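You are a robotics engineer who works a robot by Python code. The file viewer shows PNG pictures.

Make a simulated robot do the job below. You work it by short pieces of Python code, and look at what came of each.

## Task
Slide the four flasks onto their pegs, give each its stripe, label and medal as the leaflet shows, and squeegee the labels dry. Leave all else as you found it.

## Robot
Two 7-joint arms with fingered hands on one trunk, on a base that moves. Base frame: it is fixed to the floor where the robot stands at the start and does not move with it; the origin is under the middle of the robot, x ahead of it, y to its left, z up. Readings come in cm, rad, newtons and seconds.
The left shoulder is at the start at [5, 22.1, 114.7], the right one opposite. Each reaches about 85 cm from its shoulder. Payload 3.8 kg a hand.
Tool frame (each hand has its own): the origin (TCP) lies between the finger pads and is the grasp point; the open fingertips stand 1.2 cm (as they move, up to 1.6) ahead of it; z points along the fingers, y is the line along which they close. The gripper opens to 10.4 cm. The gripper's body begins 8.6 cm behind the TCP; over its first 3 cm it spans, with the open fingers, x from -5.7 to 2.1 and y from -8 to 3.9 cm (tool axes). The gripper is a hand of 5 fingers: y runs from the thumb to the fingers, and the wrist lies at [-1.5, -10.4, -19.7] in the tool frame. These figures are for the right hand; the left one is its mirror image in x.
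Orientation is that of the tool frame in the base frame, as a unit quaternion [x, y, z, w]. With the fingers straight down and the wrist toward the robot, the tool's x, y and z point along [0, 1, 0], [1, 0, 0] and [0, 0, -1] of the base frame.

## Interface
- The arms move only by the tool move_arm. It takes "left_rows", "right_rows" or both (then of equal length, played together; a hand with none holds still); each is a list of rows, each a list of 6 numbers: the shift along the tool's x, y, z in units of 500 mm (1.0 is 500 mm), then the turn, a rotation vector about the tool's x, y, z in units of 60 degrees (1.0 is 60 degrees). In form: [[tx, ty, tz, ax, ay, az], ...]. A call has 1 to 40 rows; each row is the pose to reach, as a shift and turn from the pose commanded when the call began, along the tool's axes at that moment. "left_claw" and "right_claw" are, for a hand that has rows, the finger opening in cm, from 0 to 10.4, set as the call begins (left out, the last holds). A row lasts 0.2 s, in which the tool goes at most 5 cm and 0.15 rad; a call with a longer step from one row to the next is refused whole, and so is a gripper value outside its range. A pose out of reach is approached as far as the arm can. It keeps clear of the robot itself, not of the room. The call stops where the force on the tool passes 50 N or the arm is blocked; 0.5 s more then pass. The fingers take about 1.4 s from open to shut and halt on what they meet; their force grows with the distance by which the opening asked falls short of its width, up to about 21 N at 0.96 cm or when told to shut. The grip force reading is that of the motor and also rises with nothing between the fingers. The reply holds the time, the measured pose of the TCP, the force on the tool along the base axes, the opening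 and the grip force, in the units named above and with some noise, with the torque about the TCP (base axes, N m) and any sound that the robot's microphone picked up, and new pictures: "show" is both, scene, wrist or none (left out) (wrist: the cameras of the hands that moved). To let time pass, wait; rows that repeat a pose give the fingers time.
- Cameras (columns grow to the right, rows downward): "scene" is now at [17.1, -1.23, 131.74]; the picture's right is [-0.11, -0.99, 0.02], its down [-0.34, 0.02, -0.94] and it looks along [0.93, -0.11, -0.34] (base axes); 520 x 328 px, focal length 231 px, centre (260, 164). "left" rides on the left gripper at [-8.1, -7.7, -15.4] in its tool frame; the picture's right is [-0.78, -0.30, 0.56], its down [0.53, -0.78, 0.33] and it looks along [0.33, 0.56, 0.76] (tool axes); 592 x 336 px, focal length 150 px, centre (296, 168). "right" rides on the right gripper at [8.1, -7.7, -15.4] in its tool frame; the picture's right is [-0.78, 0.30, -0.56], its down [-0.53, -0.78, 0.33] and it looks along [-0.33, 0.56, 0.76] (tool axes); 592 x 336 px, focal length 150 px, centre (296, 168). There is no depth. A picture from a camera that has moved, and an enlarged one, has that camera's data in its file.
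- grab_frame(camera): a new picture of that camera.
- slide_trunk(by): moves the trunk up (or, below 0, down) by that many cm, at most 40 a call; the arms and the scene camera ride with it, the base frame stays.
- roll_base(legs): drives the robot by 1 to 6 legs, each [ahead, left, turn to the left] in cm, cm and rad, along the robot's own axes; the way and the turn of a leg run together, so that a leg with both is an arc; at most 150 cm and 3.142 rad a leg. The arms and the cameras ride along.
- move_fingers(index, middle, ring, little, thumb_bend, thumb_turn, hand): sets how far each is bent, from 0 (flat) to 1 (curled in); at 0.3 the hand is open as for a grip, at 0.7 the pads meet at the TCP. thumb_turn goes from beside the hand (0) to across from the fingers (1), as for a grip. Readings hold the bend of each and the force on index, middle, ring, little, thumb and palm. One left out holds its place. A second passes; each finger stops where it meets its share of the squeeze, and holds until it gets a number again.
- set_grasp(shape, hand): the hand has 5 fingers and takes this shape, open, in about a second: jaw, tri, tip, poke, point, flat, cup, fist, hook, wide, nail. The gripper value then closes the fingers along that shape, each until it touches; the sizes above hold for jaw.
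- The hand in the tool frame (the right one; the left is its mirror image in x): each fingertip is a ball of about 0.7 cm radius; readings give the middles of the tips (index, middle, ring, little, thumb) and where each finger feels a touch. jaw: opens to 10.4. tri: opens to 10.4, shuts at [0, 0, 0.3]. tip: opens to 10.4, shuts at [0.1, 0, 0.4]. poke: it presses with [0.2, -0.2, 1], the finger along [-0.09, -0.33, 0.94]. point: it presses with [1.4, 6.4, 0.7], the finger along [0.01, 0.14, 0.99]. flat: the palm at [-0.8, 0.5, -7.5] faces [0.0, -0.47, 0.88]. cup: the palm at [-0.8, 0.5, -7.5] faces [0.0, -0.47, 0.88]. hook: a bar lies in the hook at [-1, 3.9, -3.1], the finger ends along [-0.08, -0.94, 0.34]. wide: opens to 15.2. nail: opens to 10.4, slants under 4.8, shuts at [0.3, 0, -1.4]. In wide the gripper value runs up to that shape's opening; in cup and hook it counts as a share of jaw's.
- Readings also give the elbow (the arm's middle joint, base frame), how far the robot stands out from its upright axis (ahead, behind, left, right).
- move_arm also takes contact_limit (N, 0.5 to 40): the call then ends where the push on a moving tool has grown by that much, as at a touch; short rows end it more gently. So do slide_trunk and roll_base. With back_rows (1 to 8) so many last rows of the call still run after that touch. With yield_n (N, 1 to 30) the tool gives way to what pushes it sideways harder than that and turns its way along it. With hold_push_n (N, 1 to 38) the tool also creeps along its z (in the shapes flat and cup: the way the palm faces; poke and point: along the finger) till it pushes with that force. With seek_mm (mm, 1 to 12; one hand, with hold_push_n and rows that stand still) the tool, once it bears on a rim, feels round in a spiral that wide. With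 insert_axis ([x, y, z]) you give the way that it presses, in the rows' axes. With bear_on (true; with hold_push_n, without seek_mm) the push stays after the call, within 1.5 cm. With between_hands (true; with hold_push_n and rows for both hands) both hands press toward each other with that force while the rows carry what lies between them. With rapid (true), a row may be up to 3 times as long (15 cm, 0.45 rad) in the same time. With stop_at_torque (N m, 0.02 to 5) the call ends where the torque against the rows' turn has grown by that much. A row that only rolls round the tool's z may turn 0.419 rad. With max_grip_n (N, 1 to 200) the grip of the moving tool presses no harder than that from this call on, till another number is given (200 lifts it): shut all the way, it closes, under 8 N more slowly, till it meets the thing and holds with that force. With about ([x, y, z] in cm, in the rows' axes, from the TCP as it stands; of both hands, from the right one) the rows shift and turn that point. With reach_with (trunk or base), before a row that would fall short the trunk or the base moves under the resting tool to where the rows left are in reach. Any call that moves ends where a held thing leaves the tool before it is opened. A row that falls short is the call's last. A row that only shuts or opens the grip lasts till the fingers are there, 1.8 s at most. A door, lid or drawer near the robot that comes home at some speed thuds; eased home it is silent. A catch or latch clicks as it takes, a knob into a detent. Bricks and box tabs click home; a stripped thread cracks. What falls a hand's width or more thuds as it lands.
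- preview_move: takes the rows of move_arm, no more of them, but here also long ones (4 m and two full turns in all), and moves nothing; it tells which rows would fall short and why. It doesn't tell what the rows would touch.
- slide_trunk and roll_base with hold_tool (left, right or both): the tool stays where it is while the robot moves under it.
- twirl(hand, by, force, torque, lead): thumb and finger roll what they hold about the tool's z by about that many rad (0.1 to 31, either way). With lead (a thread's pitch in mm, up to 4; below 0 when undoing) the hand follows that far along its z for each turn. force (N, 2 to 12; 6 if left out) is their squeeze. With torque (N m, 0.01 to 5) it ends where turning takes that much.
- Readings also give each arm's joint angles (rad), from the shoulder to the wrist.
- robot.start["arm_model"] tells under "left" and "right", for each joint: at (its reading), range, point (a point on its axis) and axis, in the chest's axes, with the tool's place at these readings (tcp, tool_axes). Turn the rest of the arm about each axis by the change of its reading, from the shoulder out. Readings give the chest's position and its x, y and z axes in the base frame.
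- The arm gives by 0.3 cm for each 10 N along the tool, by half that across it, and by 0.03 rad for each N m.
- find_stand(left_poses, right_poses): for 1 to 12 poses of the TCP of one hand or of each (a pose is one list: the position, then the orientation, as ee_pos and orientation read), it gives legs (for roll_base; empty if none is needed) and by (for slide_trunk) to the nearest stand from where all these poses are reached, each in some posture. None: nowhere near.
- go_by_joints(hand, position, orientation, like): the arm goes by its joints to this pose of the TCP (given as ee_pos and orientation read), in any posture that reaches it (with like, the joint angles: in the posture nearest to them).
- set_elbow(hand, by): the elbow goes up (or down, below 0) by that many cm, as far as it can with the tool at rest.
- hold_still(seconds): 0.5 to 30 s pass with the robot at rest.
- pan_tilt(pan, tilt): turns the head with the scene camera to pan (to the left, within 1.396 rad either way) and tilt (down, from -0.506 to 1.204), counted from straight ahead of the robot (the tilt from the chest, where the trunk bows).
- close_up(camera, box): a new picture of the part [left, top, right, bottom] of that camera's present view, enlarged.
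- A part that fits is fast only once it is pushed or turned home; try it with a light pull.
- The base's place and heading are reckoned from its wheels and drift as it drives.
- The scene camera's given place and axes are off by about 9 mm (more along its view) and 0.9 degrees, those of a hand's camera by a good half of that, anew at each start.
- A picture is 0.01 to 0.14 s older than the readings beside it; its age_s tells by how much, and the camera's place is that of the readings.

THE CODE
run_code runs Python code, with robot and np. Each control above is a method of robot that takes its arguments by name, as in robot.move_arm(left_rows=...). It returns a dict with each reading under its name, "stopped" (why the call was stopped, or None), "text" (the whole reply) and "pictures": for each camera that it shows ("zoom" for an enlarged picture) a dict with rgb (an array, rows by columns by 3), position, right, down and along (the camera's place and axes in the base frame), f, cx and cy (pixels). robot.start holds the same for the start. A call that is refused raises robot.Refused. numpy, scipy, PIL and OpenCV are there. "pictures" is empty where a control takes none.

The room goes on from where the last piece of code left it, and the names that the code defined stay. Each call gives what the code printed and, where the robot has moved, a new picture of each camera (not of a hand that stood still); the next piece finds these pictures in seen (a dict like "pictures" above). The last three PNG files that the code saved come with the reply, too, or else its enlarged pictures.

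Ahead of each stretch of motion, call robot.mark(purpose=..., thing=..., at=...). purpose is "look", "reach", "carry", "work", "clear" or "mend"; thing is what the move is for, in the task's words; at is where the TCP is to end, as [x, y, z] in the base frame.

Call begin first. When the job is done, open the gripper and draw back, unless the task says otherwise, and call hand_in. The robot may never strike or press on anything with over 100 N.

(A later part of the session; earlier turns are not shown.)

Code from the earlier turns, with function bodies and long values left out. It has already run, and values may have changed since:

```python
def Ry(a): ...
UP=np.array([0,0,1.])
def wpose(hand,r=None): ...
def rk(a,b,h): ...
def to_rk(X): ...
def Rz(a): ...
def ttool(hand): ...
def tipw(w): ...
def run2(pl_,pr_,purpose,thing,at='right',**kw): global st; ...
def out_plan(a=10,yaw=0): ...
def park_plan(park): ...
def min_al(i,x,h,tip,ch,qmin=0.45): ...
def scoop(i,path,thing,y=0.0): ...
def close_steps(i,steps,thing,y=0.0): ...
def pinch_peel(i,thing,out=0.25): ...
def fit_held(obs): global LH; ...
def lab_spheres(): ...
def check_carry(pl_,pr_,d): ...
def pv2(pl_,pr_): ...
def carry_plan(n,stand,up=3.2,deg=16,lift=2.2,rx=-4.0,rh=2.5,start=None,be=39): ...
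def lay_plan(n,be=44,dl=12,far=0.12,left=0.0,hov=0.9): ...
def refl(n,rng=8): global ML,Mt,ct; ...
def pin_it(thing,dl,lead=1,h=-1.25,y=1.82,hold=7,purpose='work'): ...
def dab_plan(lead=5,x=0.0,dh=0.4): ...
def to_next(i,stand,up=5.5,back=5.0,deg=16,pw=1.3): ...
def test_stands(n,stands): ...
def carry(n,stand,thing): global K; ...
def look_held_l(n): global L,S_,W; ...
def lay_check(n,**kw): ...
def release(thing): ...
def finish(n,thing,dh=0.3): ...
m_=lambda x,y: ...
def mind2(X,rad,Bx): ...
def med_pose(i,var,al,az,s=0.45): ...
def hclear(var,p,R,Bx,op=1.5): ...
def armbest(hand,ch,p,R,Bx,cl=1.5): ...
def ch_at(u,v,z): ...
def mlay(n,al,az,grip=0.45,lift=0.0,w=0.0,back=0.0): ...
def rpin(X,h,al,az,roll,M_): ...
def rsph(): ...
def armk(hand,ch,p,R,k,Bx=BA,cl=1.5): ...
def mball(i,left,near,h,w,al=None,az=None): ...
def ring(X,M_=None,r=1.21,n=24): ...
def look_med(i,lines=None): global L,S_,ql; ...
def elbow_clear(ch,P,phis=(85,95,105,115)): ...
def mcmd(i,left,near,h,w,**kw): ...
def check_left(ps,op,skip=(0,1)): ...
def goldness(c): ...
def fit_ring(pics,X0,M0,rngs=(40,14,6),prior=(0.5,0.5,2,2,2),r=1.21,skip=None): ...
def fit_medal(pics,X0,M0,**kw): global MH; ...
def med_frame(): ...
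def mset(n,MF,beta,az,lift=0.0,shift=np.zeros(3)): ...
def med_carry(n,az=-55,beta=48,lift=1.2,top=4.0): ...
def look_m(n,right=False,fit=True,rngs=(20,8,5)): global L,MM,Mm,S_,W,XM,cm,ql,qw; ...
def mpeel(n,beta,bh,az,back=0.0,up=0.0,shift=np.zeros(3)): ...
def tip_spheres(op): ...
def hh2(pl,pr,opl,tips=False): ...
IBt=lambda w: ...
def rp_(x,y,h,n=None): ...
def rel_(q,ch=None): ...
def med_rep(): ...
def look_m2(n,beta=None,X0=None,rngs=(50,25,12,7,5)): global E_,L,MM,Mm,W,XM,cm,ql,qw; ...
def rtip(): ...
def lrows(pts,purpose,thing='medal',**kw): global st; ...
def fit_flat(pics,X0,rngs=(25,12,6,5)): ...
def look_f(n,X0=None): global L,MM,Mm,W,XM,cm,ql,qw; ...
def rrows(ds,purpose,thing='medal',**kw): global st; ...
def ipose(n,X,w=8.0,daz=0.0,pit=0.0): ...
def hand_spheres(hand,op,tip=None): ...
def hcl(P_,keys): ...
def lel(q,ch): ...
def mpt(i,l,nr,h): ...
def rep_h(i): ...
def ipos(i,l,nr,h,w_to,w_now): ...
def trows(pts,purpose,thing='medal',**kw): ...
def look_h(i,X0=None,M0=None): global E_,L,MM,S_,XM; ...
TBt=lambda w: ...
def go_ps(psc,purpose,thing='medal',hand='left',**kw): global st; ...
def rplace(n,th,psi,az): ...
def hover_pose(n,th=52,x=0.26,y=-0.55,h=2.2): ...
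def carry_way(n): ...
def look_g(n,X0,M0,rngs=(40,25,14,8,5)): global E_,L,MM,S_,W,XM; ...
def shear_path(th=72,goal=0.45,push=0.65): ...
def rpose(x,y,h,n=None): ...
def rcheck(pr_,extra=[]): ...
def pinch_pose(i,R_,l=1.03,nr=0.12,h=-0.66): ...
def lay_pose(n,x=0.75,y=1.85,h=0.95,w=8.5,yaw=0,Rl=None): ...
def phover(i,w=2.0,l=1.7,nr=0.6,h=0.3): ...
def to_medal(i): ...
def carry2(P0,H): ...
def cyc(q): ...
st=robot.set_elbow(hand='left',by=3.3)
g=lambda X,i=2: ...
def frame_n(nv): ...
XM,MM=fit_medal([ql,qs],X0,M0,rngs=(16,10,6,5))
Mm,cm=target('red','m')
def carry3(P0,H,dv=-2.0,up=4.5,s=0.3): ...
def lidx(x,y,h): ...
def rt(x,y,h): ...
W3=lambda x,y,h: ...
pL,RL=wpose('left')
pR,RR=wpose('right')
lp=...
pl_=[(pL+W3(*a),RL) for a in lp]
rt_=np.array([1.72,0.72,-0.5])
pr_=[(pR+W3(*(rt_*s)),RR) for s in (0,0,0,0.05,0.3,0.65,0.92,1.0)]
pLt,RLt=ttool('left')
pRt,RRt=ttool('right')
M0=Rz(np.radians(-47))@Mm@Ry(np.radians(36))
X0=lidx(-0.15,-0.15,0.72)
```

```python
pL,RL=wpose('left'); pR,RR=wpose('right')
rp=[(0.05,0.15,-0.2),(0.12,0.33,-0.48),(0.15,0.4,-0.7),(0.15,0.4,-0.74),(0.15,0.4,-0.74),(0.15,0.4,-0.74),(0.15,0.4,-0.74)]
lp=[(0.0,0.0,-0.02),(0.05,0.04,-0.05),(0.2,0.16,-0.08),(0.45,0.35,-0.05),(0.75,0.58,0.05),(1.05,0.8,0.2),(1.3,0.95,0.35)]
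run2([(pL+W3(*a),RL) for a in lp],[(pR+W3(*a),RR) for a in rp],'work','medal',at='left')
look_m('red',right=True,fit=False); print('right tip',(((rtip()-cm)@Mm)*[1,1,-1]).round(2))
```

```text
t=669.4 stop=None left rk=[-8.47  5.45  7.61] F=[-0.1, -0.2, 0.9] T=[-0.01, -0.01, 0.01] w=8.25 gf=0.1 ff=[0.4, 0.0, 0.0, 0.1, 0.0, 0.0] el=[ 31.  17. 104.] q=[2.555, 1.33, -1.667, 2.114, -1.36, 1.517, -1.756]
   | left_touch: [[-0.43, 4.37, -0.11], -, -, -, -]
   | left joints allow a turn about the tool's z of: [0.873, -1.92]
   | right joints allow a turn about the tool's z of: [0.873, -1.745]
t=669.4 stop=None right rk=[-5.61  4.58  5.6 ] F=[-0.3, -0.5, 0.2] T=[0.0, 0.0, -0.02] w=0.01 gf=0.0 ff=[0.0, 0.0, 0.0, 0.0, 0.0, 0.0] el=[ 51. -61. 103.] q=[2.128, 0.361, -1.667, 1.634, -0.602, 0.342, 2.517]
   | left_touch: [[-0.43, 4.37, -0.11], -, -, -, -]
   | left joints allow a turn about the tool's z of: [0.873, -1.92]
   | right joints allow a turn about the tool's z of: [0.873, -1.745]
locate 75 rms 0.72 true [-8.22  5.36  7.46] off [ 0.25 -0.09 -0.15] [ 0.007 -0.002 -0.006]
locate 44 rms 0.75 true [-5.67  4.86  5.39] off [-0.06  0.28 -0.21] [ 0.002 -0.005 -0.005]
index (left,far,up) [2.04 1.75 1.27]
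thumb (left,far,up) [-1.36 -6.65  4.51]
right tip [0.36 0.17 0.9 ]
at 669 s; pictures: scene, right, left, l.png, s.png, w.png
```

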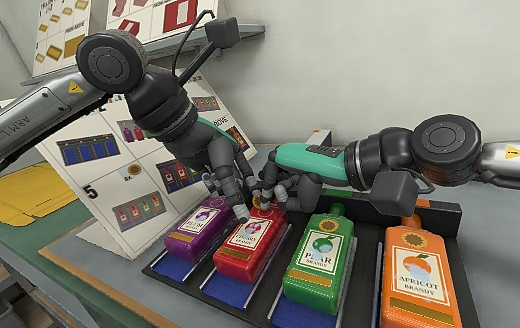

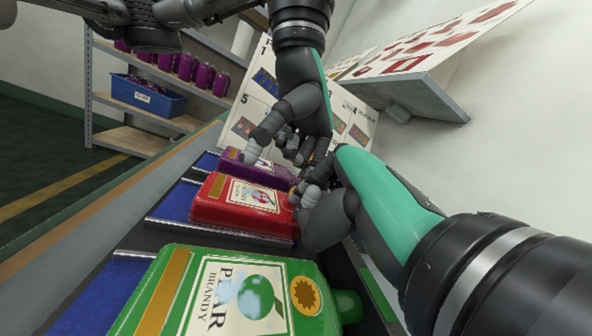

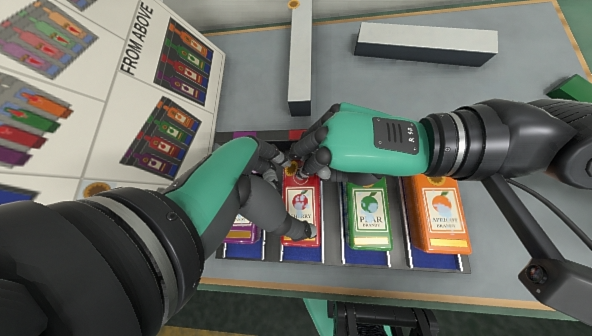

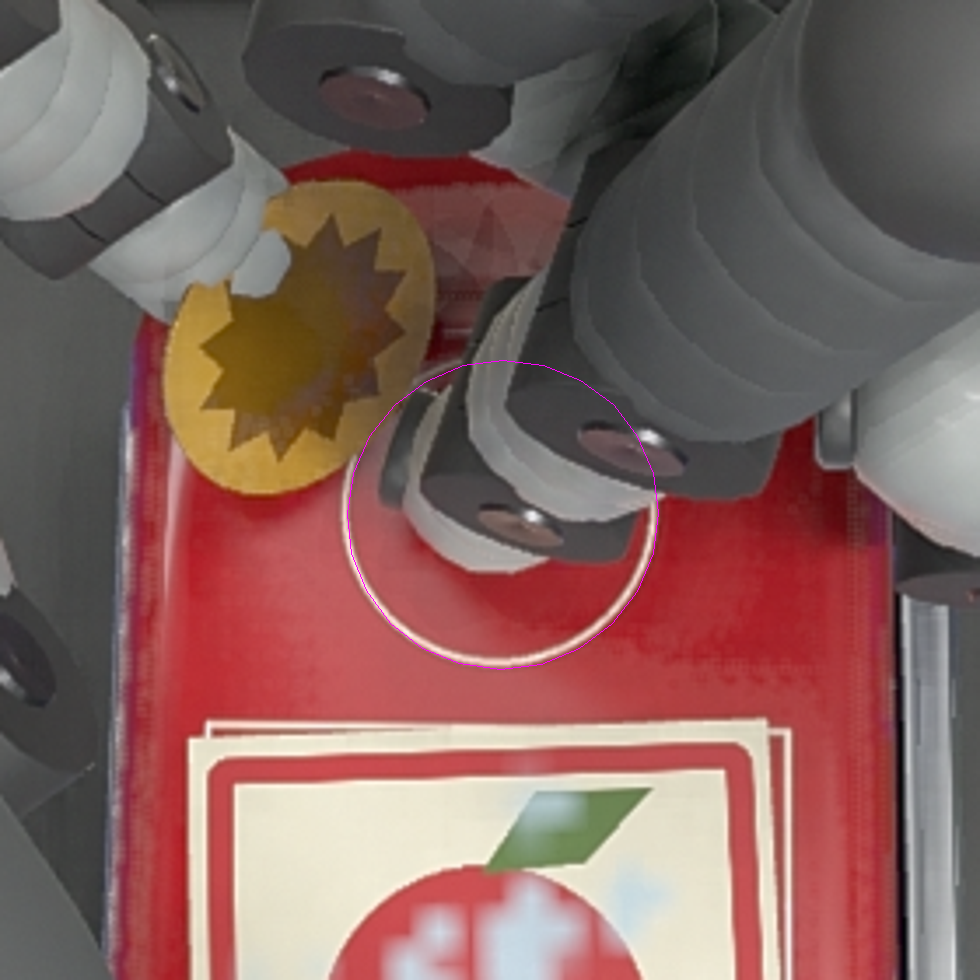

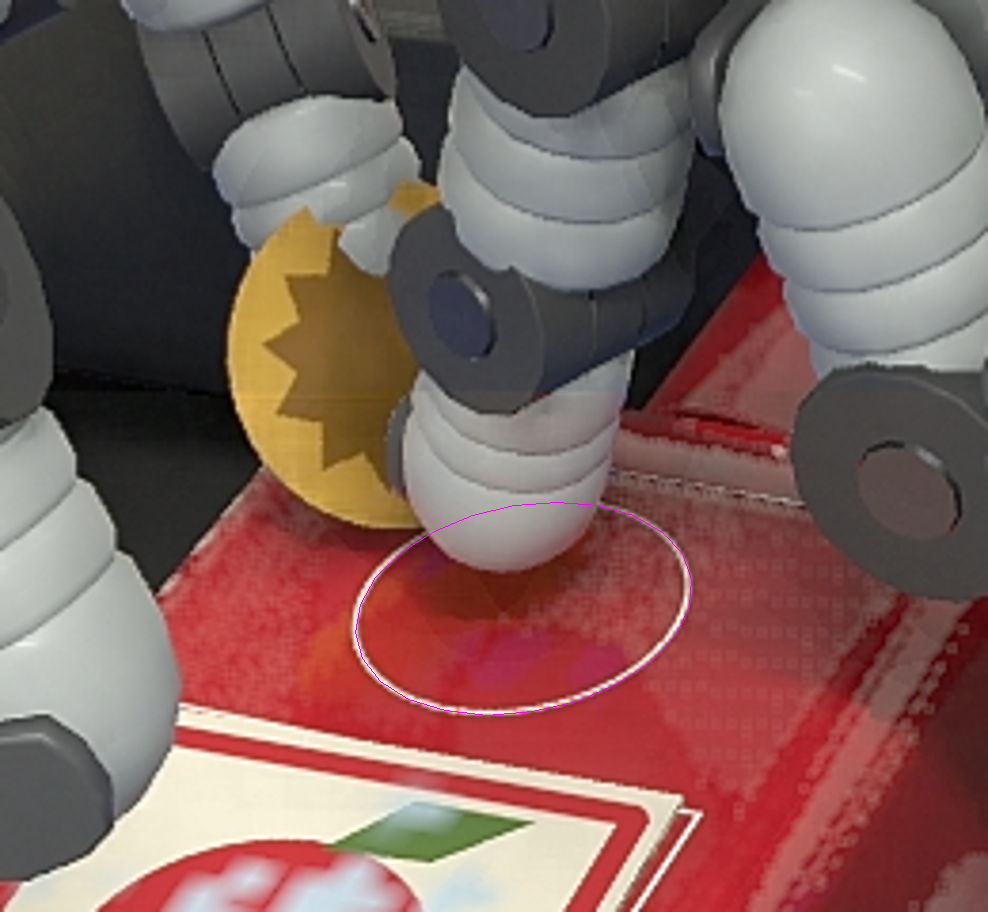

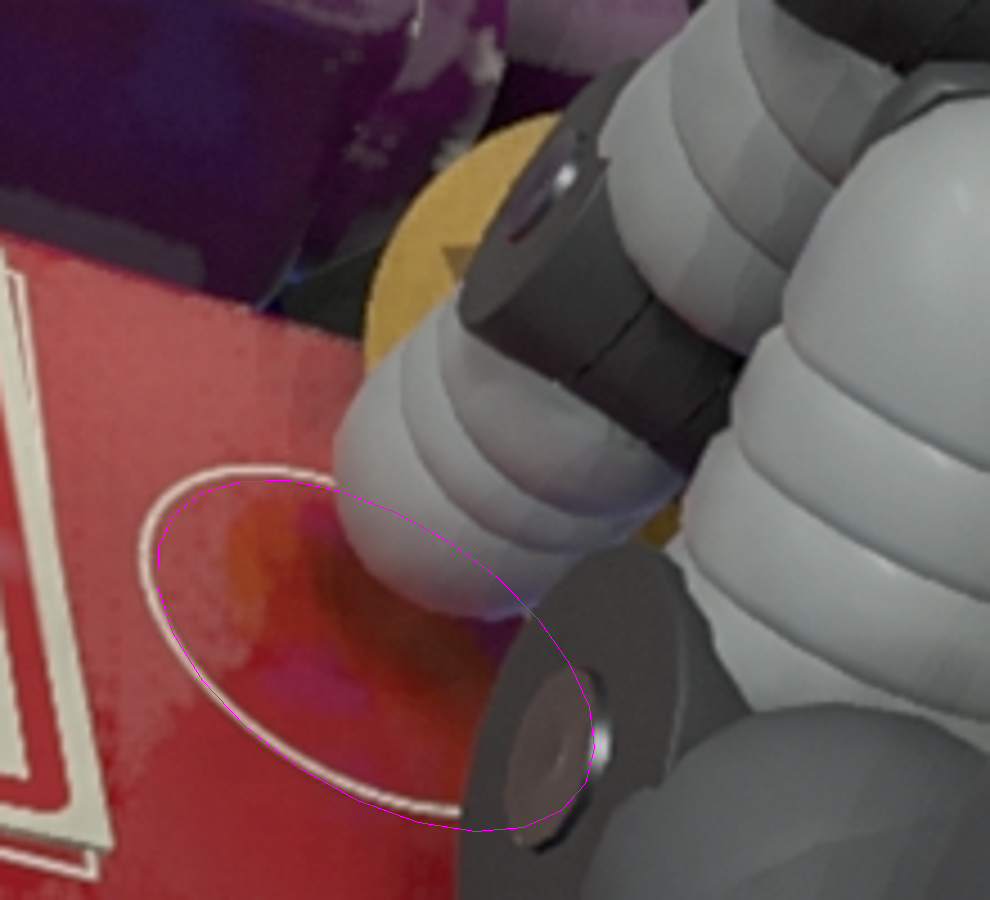

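```python
pL,RL=wpose('left'); pR,RR=wpose('right'); l0=to_rk(pL); r0=to_rk(pR); print(l0,r0)
lrk=[(-8.5,5.42,7.85),(-8.7,5.2,8.25),(-9.3,4.5,8.42),(-9.95,3.78,8.38),(-10.2,3.52,8.13),(-9.98,3.68,7.82),(-9.73,3.85,7.5),(-9.6,3.94,7.28),(-9.57,3.96,7.22),(-9.57,3.96,7.22)]
rrk=[(-5.85,4.3,5.9),(-6.45,3.6,6.3),(-6.85,3.05,6.5),(-6.95,2.9,6.55),(-6.95,2.9,6.55),(-6.95,2.9,6.55),(-6.9,3.0,6.55),(-6.72,3.4,6.5),(-6.5,3.85,6.42),(-6.42,4.0,6.38)]
pl_=[(pL+rk(*a)-rk(*l0),RL) for a in lrk]; pr_=[(pR+rk(*a)-rk(*r0),RR) for a in rrk]
pLt,RLt=ttool('left'); pRt,RRt=ttool('right')
print([hh2((pLt+a[0]-pL,RLt),(pRt+b[0]-pR,RRt),8.5)[0] for a,b in zip(pl_,pr_)])
run2(pl_,pr_,'mend','medal',at='left')
M0=Rz(np.radians(-45))@Mm@Ry(np.radians(36)); X0=lidx(-0.15,-0.15,0.72)
look_g('red',X0,M0,rngs=(40,25,14,8,5)); print('right tip',(((rtip()-cm)@Mm)*[1,1,-1]).round(2),st['left_fingertips'][0])
```

```text
[-8.47   5.45   7.614] [-5.605  4.578  5.597]
[1.73, 2.05, 1.97, 1.69, 1.39, 1.44, 1.42, 1.12, 0.7, 0.57]
t=671.9 stop=None left rk=[-9.6   3.8   7.25] F=[-1.2, 0.5, 0.6] T=[0.04, 0.01, -0.02] w=8.34 gf=0.0 ff=[0.5, 0.0, 0.1, 0.0, 0.0, 0.0] el=[ 31.  18. 104.] q=[2.545, 1.323, -1.648, 2.168, -1.36, 1.513, -1.695]
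   | left_touch: [[-0.26, 4.51, -0.08], -, -, -, -]
   | left joints allow a turn about the tool's z of: [1.047, -2.269]
   | right joints allow a turn about the tool's z of: [0.873, -2.094]
t=671.9 stop=None right rk=[-6.65  4.    6.08] F=[-0.1, 0.2, -0.4] T=[-0.01, 0.0, 0.01] w=0.01 gf=0.0 ff=[0.0, 0.0, 0.1, 0.1, 0.1, 0.1] el=[ 51. -63. 104.] q=[2.161, 0.389, -1.679, 1.681, -0.593, 0.328, 2.538]
   | left_touch: [[-0.26, 4.51, -0.08], -, -, -, -]
   | left joints allow a turn about the tool's z of: [1.047, -2.269]
   | right joints allow a turn about the tool's z of: [0.873, -2.094]
locate 64 rms 0.67 true [-9.32  3.82  7.06] off [ 0.28  0.01 -0.18] [ 0.007 -0.004 -0.006]
locate 44 rms 0.75 true [-6.63  4.2   6.22] off [0.03 0.2  0.15] [-0.002 -0.007 -0.006]
index (left,far,up) [0.51 0.7  0.77]
thumb (left,far,up) [-2.9  -7.75  4.11]
ring n [30, 2, 14] rms 0.53
centre in tool [-0.3   3.78  0.85] normal in tool [0.583 0.784 0.21 ] tilt 49.3 ball in medal frame [0.71 0.04 0.87]
low rim (left,far,up) [-1.03 -0.42 -0.1 ] slope az 30.6 -> flat centre [0.01 0.2 ]
centre [-0.35 -0.02  0.81]
right tip [-0.31 -0.79  1.73] [0.04, 4.99, 0.48]
at 672 s; pictures: scene, right, left, l.png, s.png, w.png
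```

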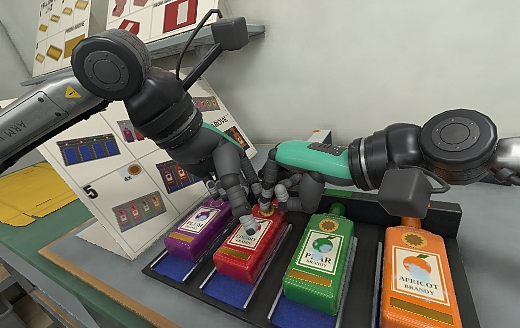

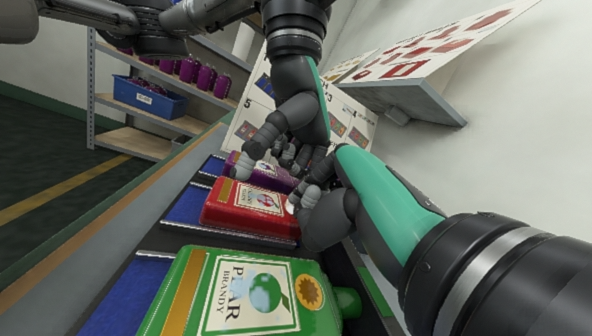

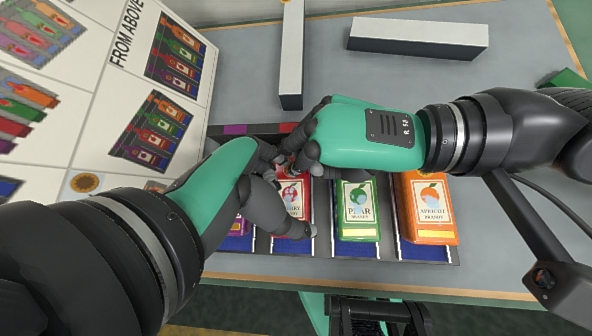

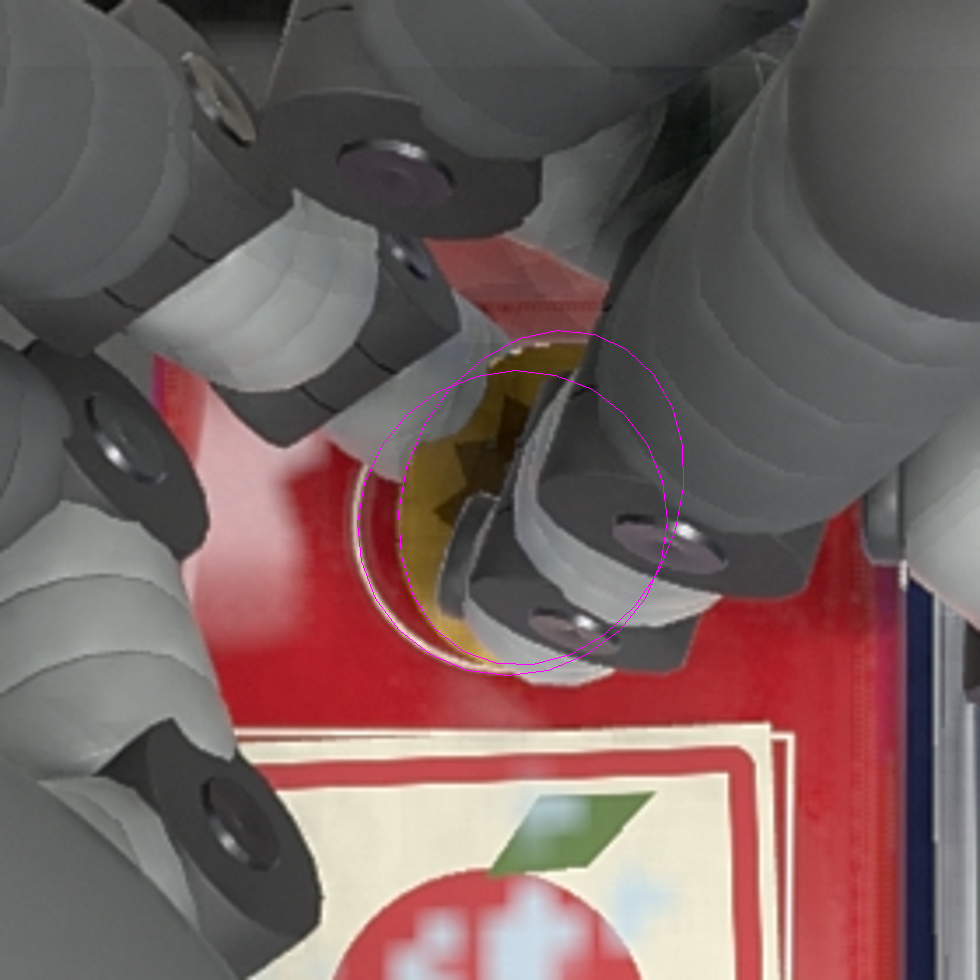

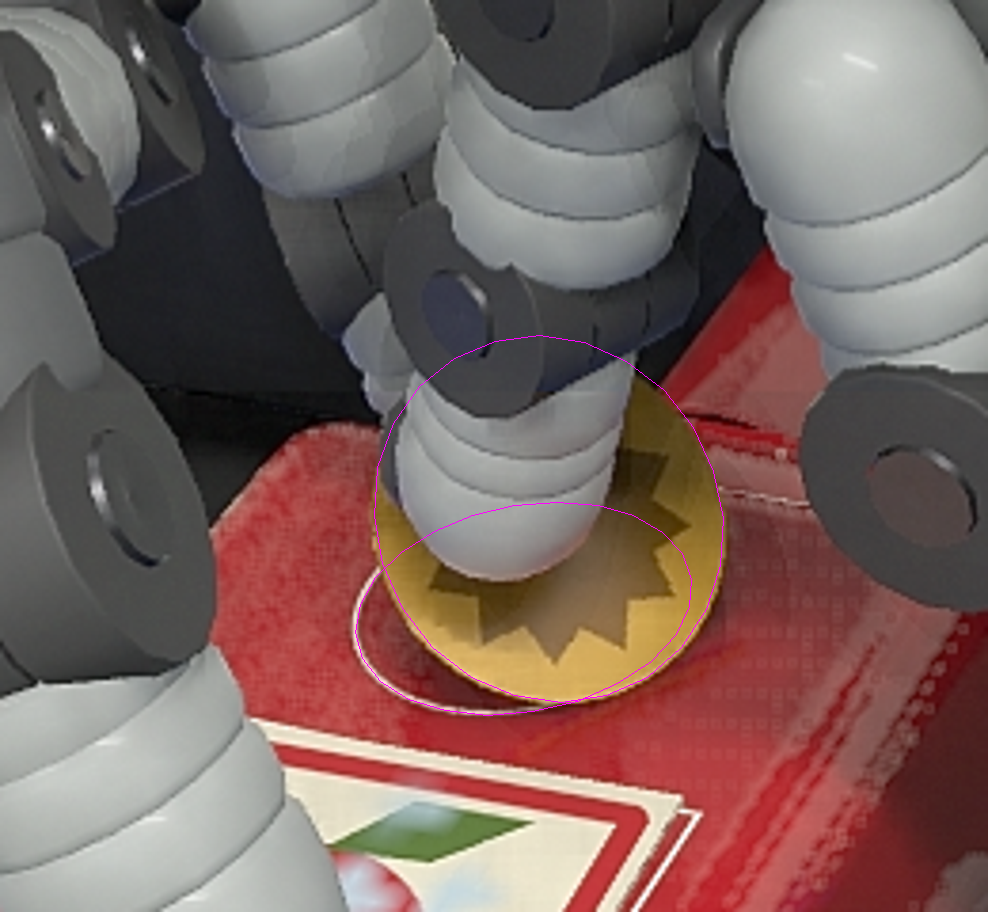

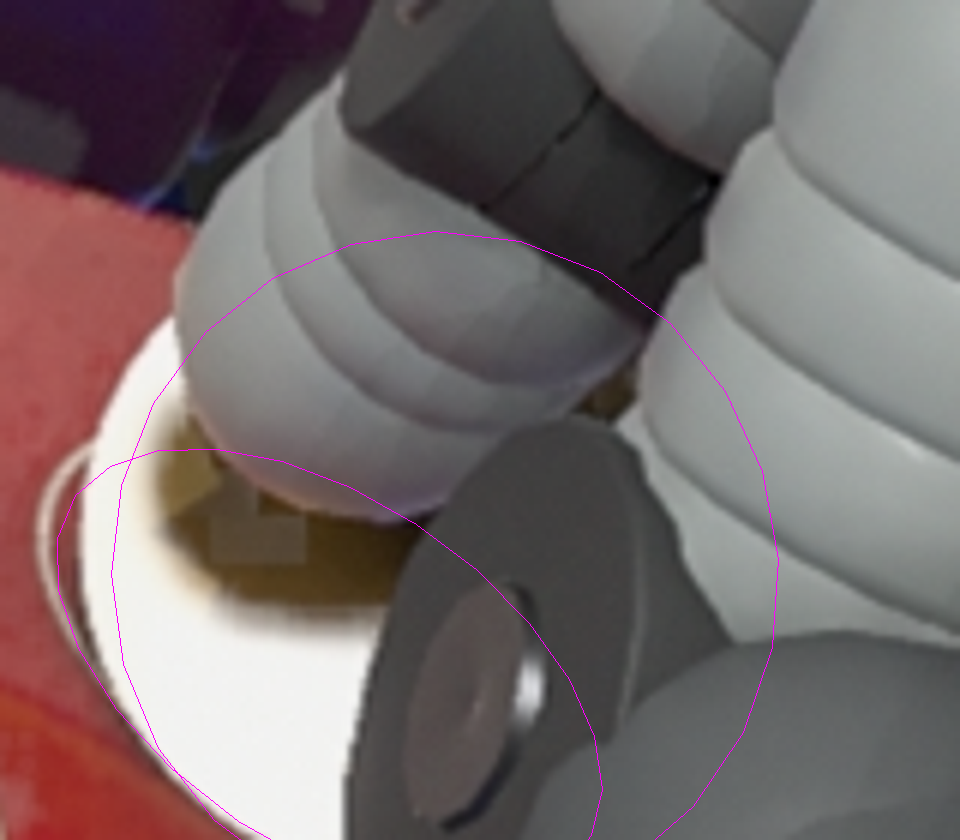

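```python
rrows([(-0.2,0.28,0.13),(-0.27,0.54,0.03),(-0.17,0.62,-0.3),(-0.07,0.68,-0.63),(0,0.71,-0.87)],'work')
print(st['left_finger forces'][0],st['left_wrist_force'],st['right_wrist_force'])
M0=Rz(np.radians(-35))@Mm@Ry(np.radians(35)); X0=lidx(-0.15,-0.05,0.7)
look_g('red',X0,M0,rngs=(40,25,14,8,5)); print('right tip',(((rtip()-cm)@Mm)*[1,1,-1]).round(2),st['left_fingertips'][0])
```

```text
t=673.6 stop=None right rk=[-5.89  3.78  5.76] F=[1.2, -2.2, 4.8] T=[0.04, -0.01, 0.02] w=0.01 gf=0.1 ff=[5.5, 0.0, 0.0, 0.0, 0.0, 0.0] el=[ 51. -62. 104.] q=[2.131, 0.386, -1.669, 1.656, -0.593, 0.34, 2.508]
   | left_touch: [[-0.39, 4.82, -0.06], -, -, -, -]
   | right_touch: [[-0.17, 0.29, 1.03], -, -, -, -]
   | right joints allow a turn about the tool's z of: [0.873, -1.92]
2.8 [-0.5, 3.1, -1.3] [1.2, -2.2, 4.8]
locate 68 rms 0.68 true [-9.29  3.88  7.11] off [ 0.33  0.04 -0.11] [ 0.006 -0.003 -0.006]
locate 49 rms 0.61 true [-5.85  3.85  5.69] off [ 0.05  0.07 -0.07] [-0.002 -0.002  0.   ]
index (left,far,up) [0.74 0.91 0.85]
thumb (left,far,up) [-2.86 -7.7   4.16]
ring n [29, 26, 27] rms 0.46
centre in tool [-0.22  3.76  0.76] normal in tool [0.76  0.632 0.151] tilt 52.3 ball in medal frame [0.8 0.5 0.9]
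low rim (left,far,up) [-0.9  -0.19 -0.05] slope az 12.9 -> flat centre [0.28 0.08]
centre [-0.18 -0.02  0.9 ]
right tip [-0.66 -0.06  1.15] [0.06, 5.19, 0.34]
at 675 s; pictures: scene, right, l.png, s.png, w.png
```

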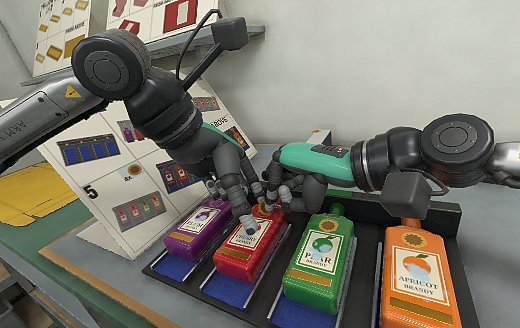

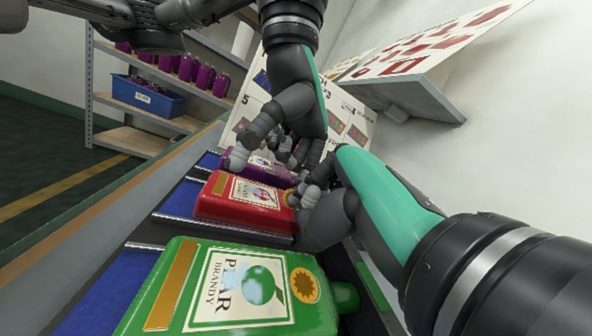

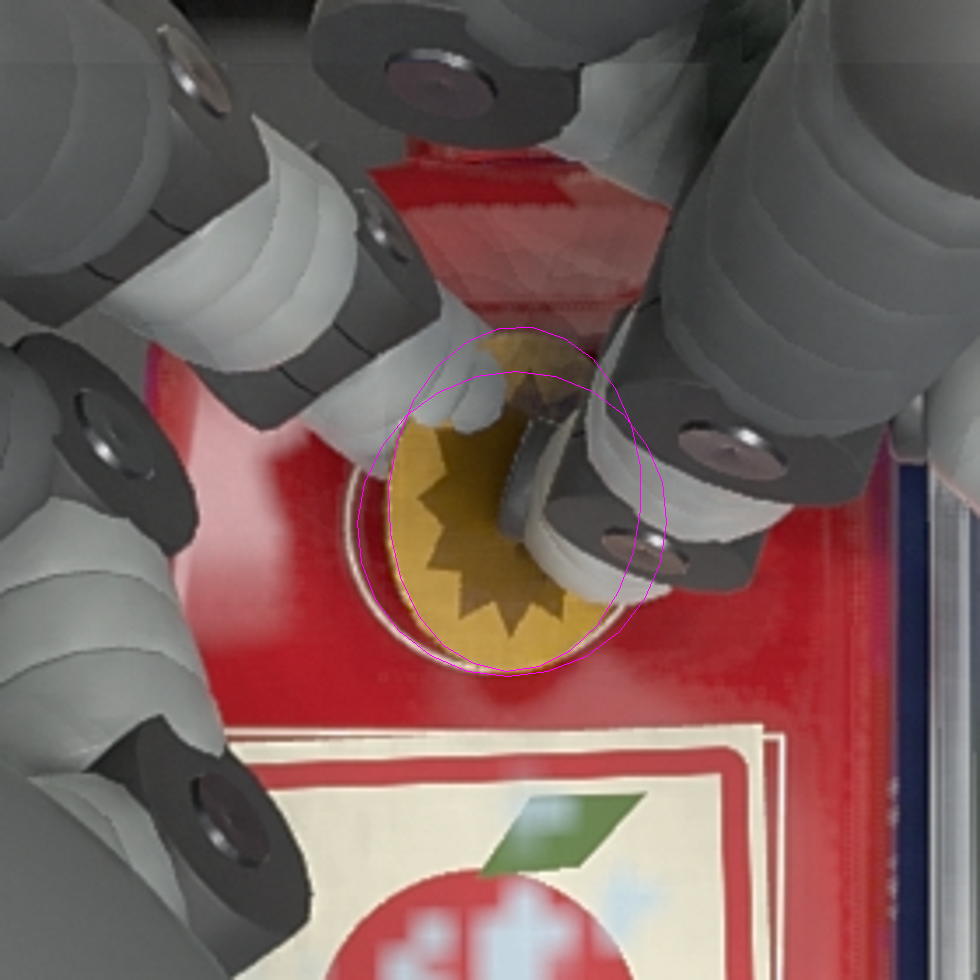

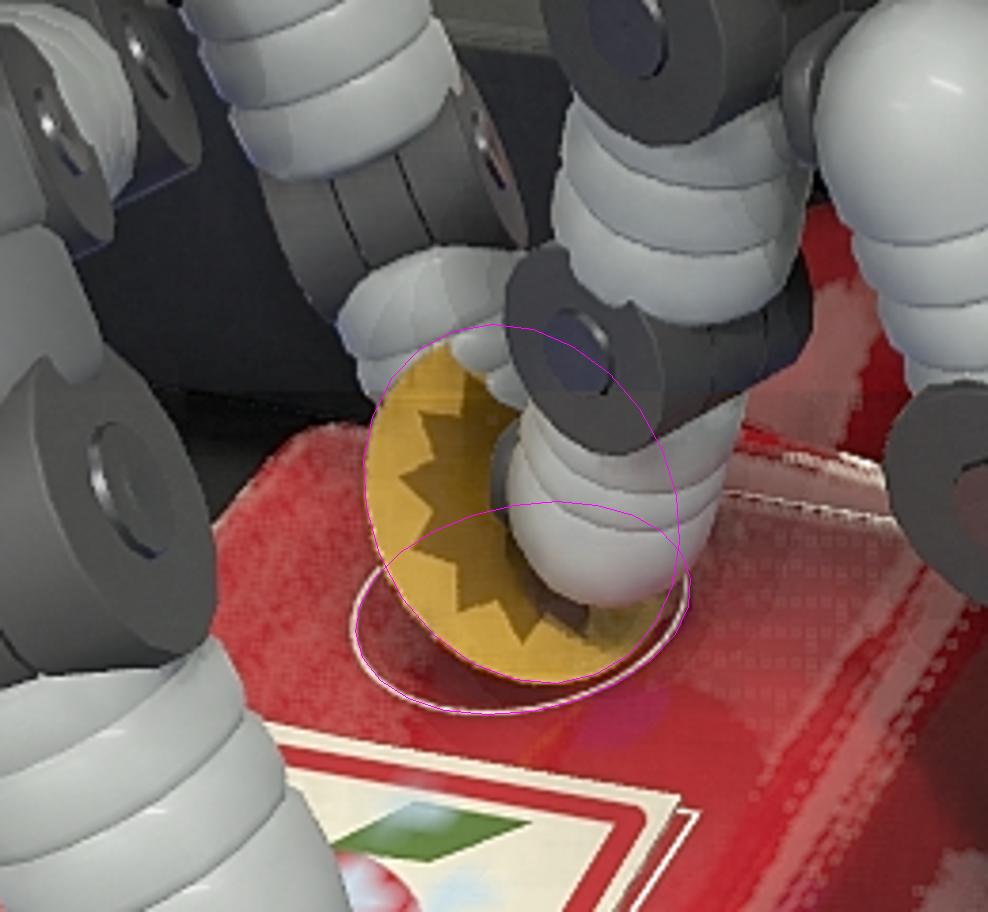

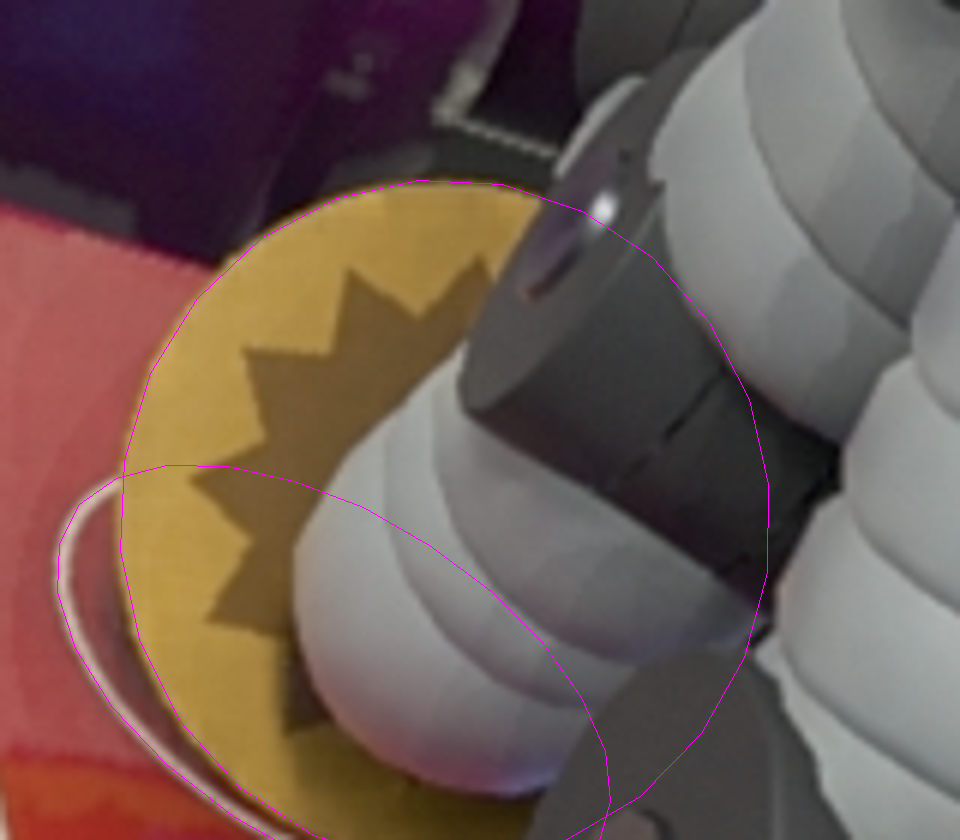

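```python
pL,RL=wpose('left'); pR,RR=wpose('right')
rp=[(-0.03,0,-0.1),(-0.06,0,-0.18),(-0.08,0,-0.22)]
lp=[(0.1,0.03,-0.02),(0.32,0.1,-0.05),(0.52,0.16,-0.06)]
run2([(pL+W3(*a),RL) for a in lp],[(pR+W3(*a),RR) for a in rp],'work','medal',at='left')
M0=Rz(np.radians(-15))@Mm@Ry(np.radians(42)); X0=lidx(0.05,0.0,0.8)
look_g('red',X0,M0,rngs=(40,25,14,8,5)); print('right tip',(((rtip()-cm)@Mm)*[1,1,-1]).round(2),st['left_fingertips'][0])
```

```text
t=675.6 stop=None left rk=[-9.28  4.29  7.23] F=[0.8, 2.4, 0.1] T=[-0.01, 0.04, 0.09] w=8.44 gf=0.1 ff=[2.3, 0.1, 0.1, 0.0, 0.0, 0.0] el=[ 31.  18. 104.] q=[2.539, 1.33, -1.649, 2.157, -1.363, 1.515, -1.712]
   | left_touch: [[-0.43, 4.52, -0.08], -, -, -, -]
   | right_touch: [[-0.03, 0.49, 0.95], -, -, -, -]
   | left joints allow a turn about the tool's z of: [0.873, -2.094]
   | right joints allow a turn about the tool's z of: [0.873, -1.92]
t=675.6 stop=None right rk=[-5.92  3.71  5.6 ] F=[0.6, -3.2, 3.3] T=[0.0, -0.02, 0.01] w=0.01 gf=0.0 ff=[4.0, 0.0, 0.0, 0.0, 0.1, 0.0] el=[ 51. -63. 104.] q=[2.128, 0.387, -1.67, 1.66, -0.593, 0.34, 2.505]
   | left_touch: [[-0.43, 4.52, -0.08], -, -, -, -]
   | right_touch: [[-0.03, 0.49, 0.95], -, -, -, -]
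   | left joints allow a turn about the tool's z of: [0.873, -2.094]
   | right joints allow a turn about the tool's z of: [0.873, -1.92]
locate 71 rms 0.7 true [-9.06  4.36  7.03] off [ 0.23  0.07 -0.21] [ 0.007 -0.003 -0.006]
locate 42 rms 0.72 true [-5.82  4.07  5.35] off [ 0.1   0.36 -0.25] [-0.001 -0.004 -0.003]
index (left,far,up) [1.06 0.96 0.72]
thumb (left,far,up) [-2.36 -7.47  4.08]
ring n [29, 26, 30] rms 0.75
centre in tool [-0.22  3.57  0.76] normal in tool [0.764 0.608 0.216] tilt 48.6 ball in medal frame [0.55 0.72 0.85]
low rim (left,far,up) [-0.54 -0.12 -0.01] slope az 11.2 -> flat centre [0.64 0.12]
centre [0.24 0.04 0.89]
right tip [-0.22  0.04  0.9 ] [0.03, 4.99, 0.49]
at 676 s; pictures: scene, left, l.png, s.png, w.png
```

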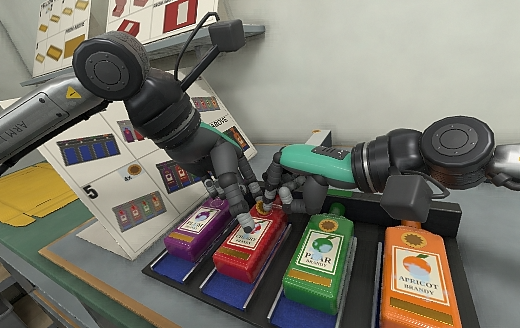

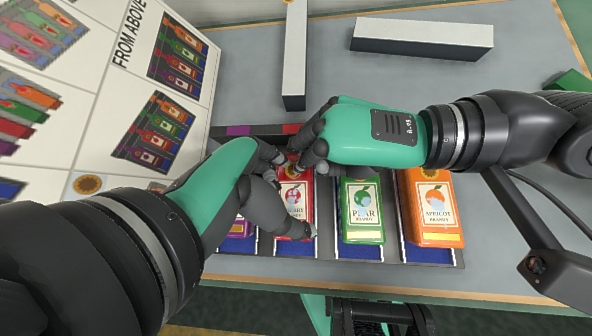

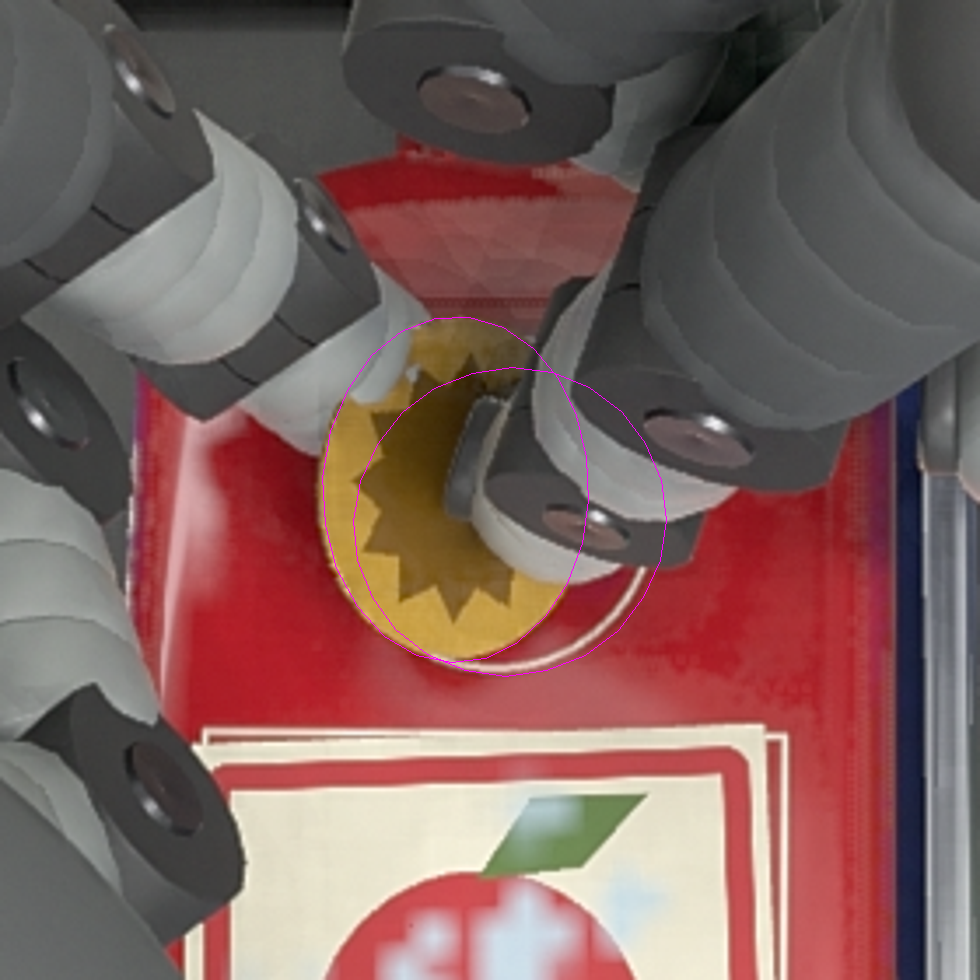

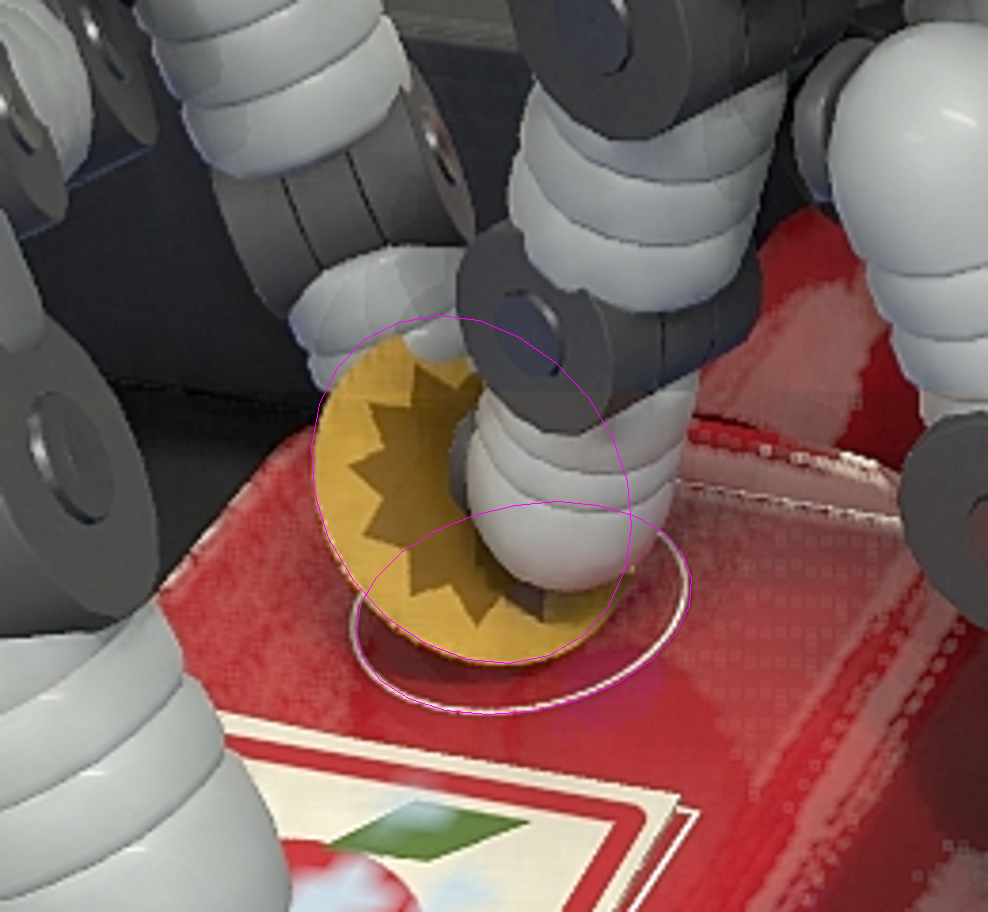

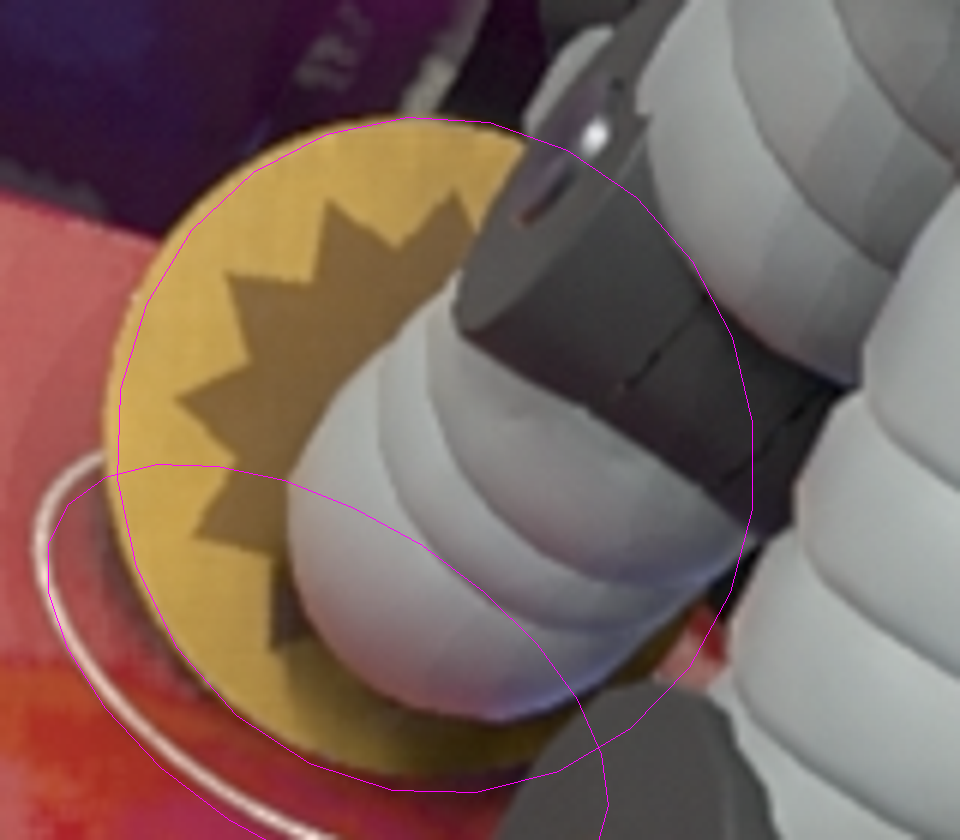

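```python
pL,RL=wpose('left'); pR,RR=wpose('right')
lp=[(0.1,0.05,0.13),(0.2,0.1,0.28),(0.22,0.11,0.3),(0.2,0.1,0.3),(0.0,0.0,0.25),(-0.3,-0.15,0.12),(-0.48,-0.23,-0.05),(-0.5,-0.24,-0.2),(-0.5,-0.24,-0.26)]
rp=[(0,0,0),(0,0,0),(-0.35,-0.1,0.4),(-0.75,-0.45,0.9),(-0.95,-0.85,1.1),(-1.0,-1.05,1.15),(-0.95,-1.1,1.15),(-0.8,-1.08,1.08),(-0.7,-1.05,1.02)]
run2([(pL+W3(*a),RL) for a in lp],[(pR+W3(*a),RR) for a in rp],'mend','medal',at='left')
M0=Rz(np.radians(-35))@Mm@Ry(np.radians(37)); X0=lidx(-0.25,-0.2,0.73)
look_g('red',X0,M0,rngs=(40,25,14,8,5)); print('right tip',(((rtip()-cm)@Mm)*[1,1,-1]).round(2),st['left_fingertips'][0])
```

```text
t=678.1 stop=None left rk=[-9.49  3.89  7.12] F=[0.5, 0.1, 4.2] T=[0.11, -0.12, 0.01] w=8.44 gf=0.1 ff=[3.8, 0.0, 0.0, 0.0, 0.1, 0.0] el=[ 31.  18. 104.] q=[2.545, 1.332, -1.67, 2.176, -1.375, 1.496, -1.696]
   | left_touch: [[0.39, 5.42, 0.95], -, -, -, -]
   | left joints allow a turn about the tool's z of: [1.047, -2.269]
   | right joints allow a turn about the tool's z of: [0.873, -5.76]
t=678.1 stop=None right rk=[-6.91  3.04  6.41] F=[-0.2, -0.5, 0.4] T=[0.03, -0.02, 0.02] w=0.01 gf=0.0 ff=[0.0, 0.1, 0.0, 0.0, 0.0, 0.0] el=[ 50. -63. 105.] q=[2.152, 0.419, -1.684, 1.709, -0.588, 0.325, 2.525]
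   | left_touch: [[0.39, 5.42, 0.95], -, -, -, -]
   | left joints allow a turn about the tool's z of: [1.047, -2.269]
   | right joints allow a turn about the tool's z of: [0.873, -5.76]
locate 65 rms 0.64 true [-9.3   3.89  6.88] off [ 0.19 -0.   -0.23] [ 0.008 -0.004 -0.008]
locate 52 rms 0.63 true [-6.99  2.94  6.38] off [-0.08 -0.1  -0.03] [ 0.002 -0.004 -0.003]
index (left,far,up) [0.58 0.74 0.62]
thumb (left,far,up) [-2.84 -7.74  3.88]
ring n [33, 17, 37] rms 0.63
centre in tool [-0.4   3.49  0.84] normal in tool [0.79  0.546 0.277] tilt 45.4 ball in medal frame [0.91 0.49 0.93]
low rim (left,far,up) [-1.3  -0.27 -0.07] slope az 6.3 -> flat centre [-0.1  -0.14]
centre [-0.46 -0.18  0.79]
right tip [-1.63 -1.37  1.88] [0.03, 4.99, 0.49]
at 678 s; pictures: scene, right, left, l.png, s.png, w.png
```

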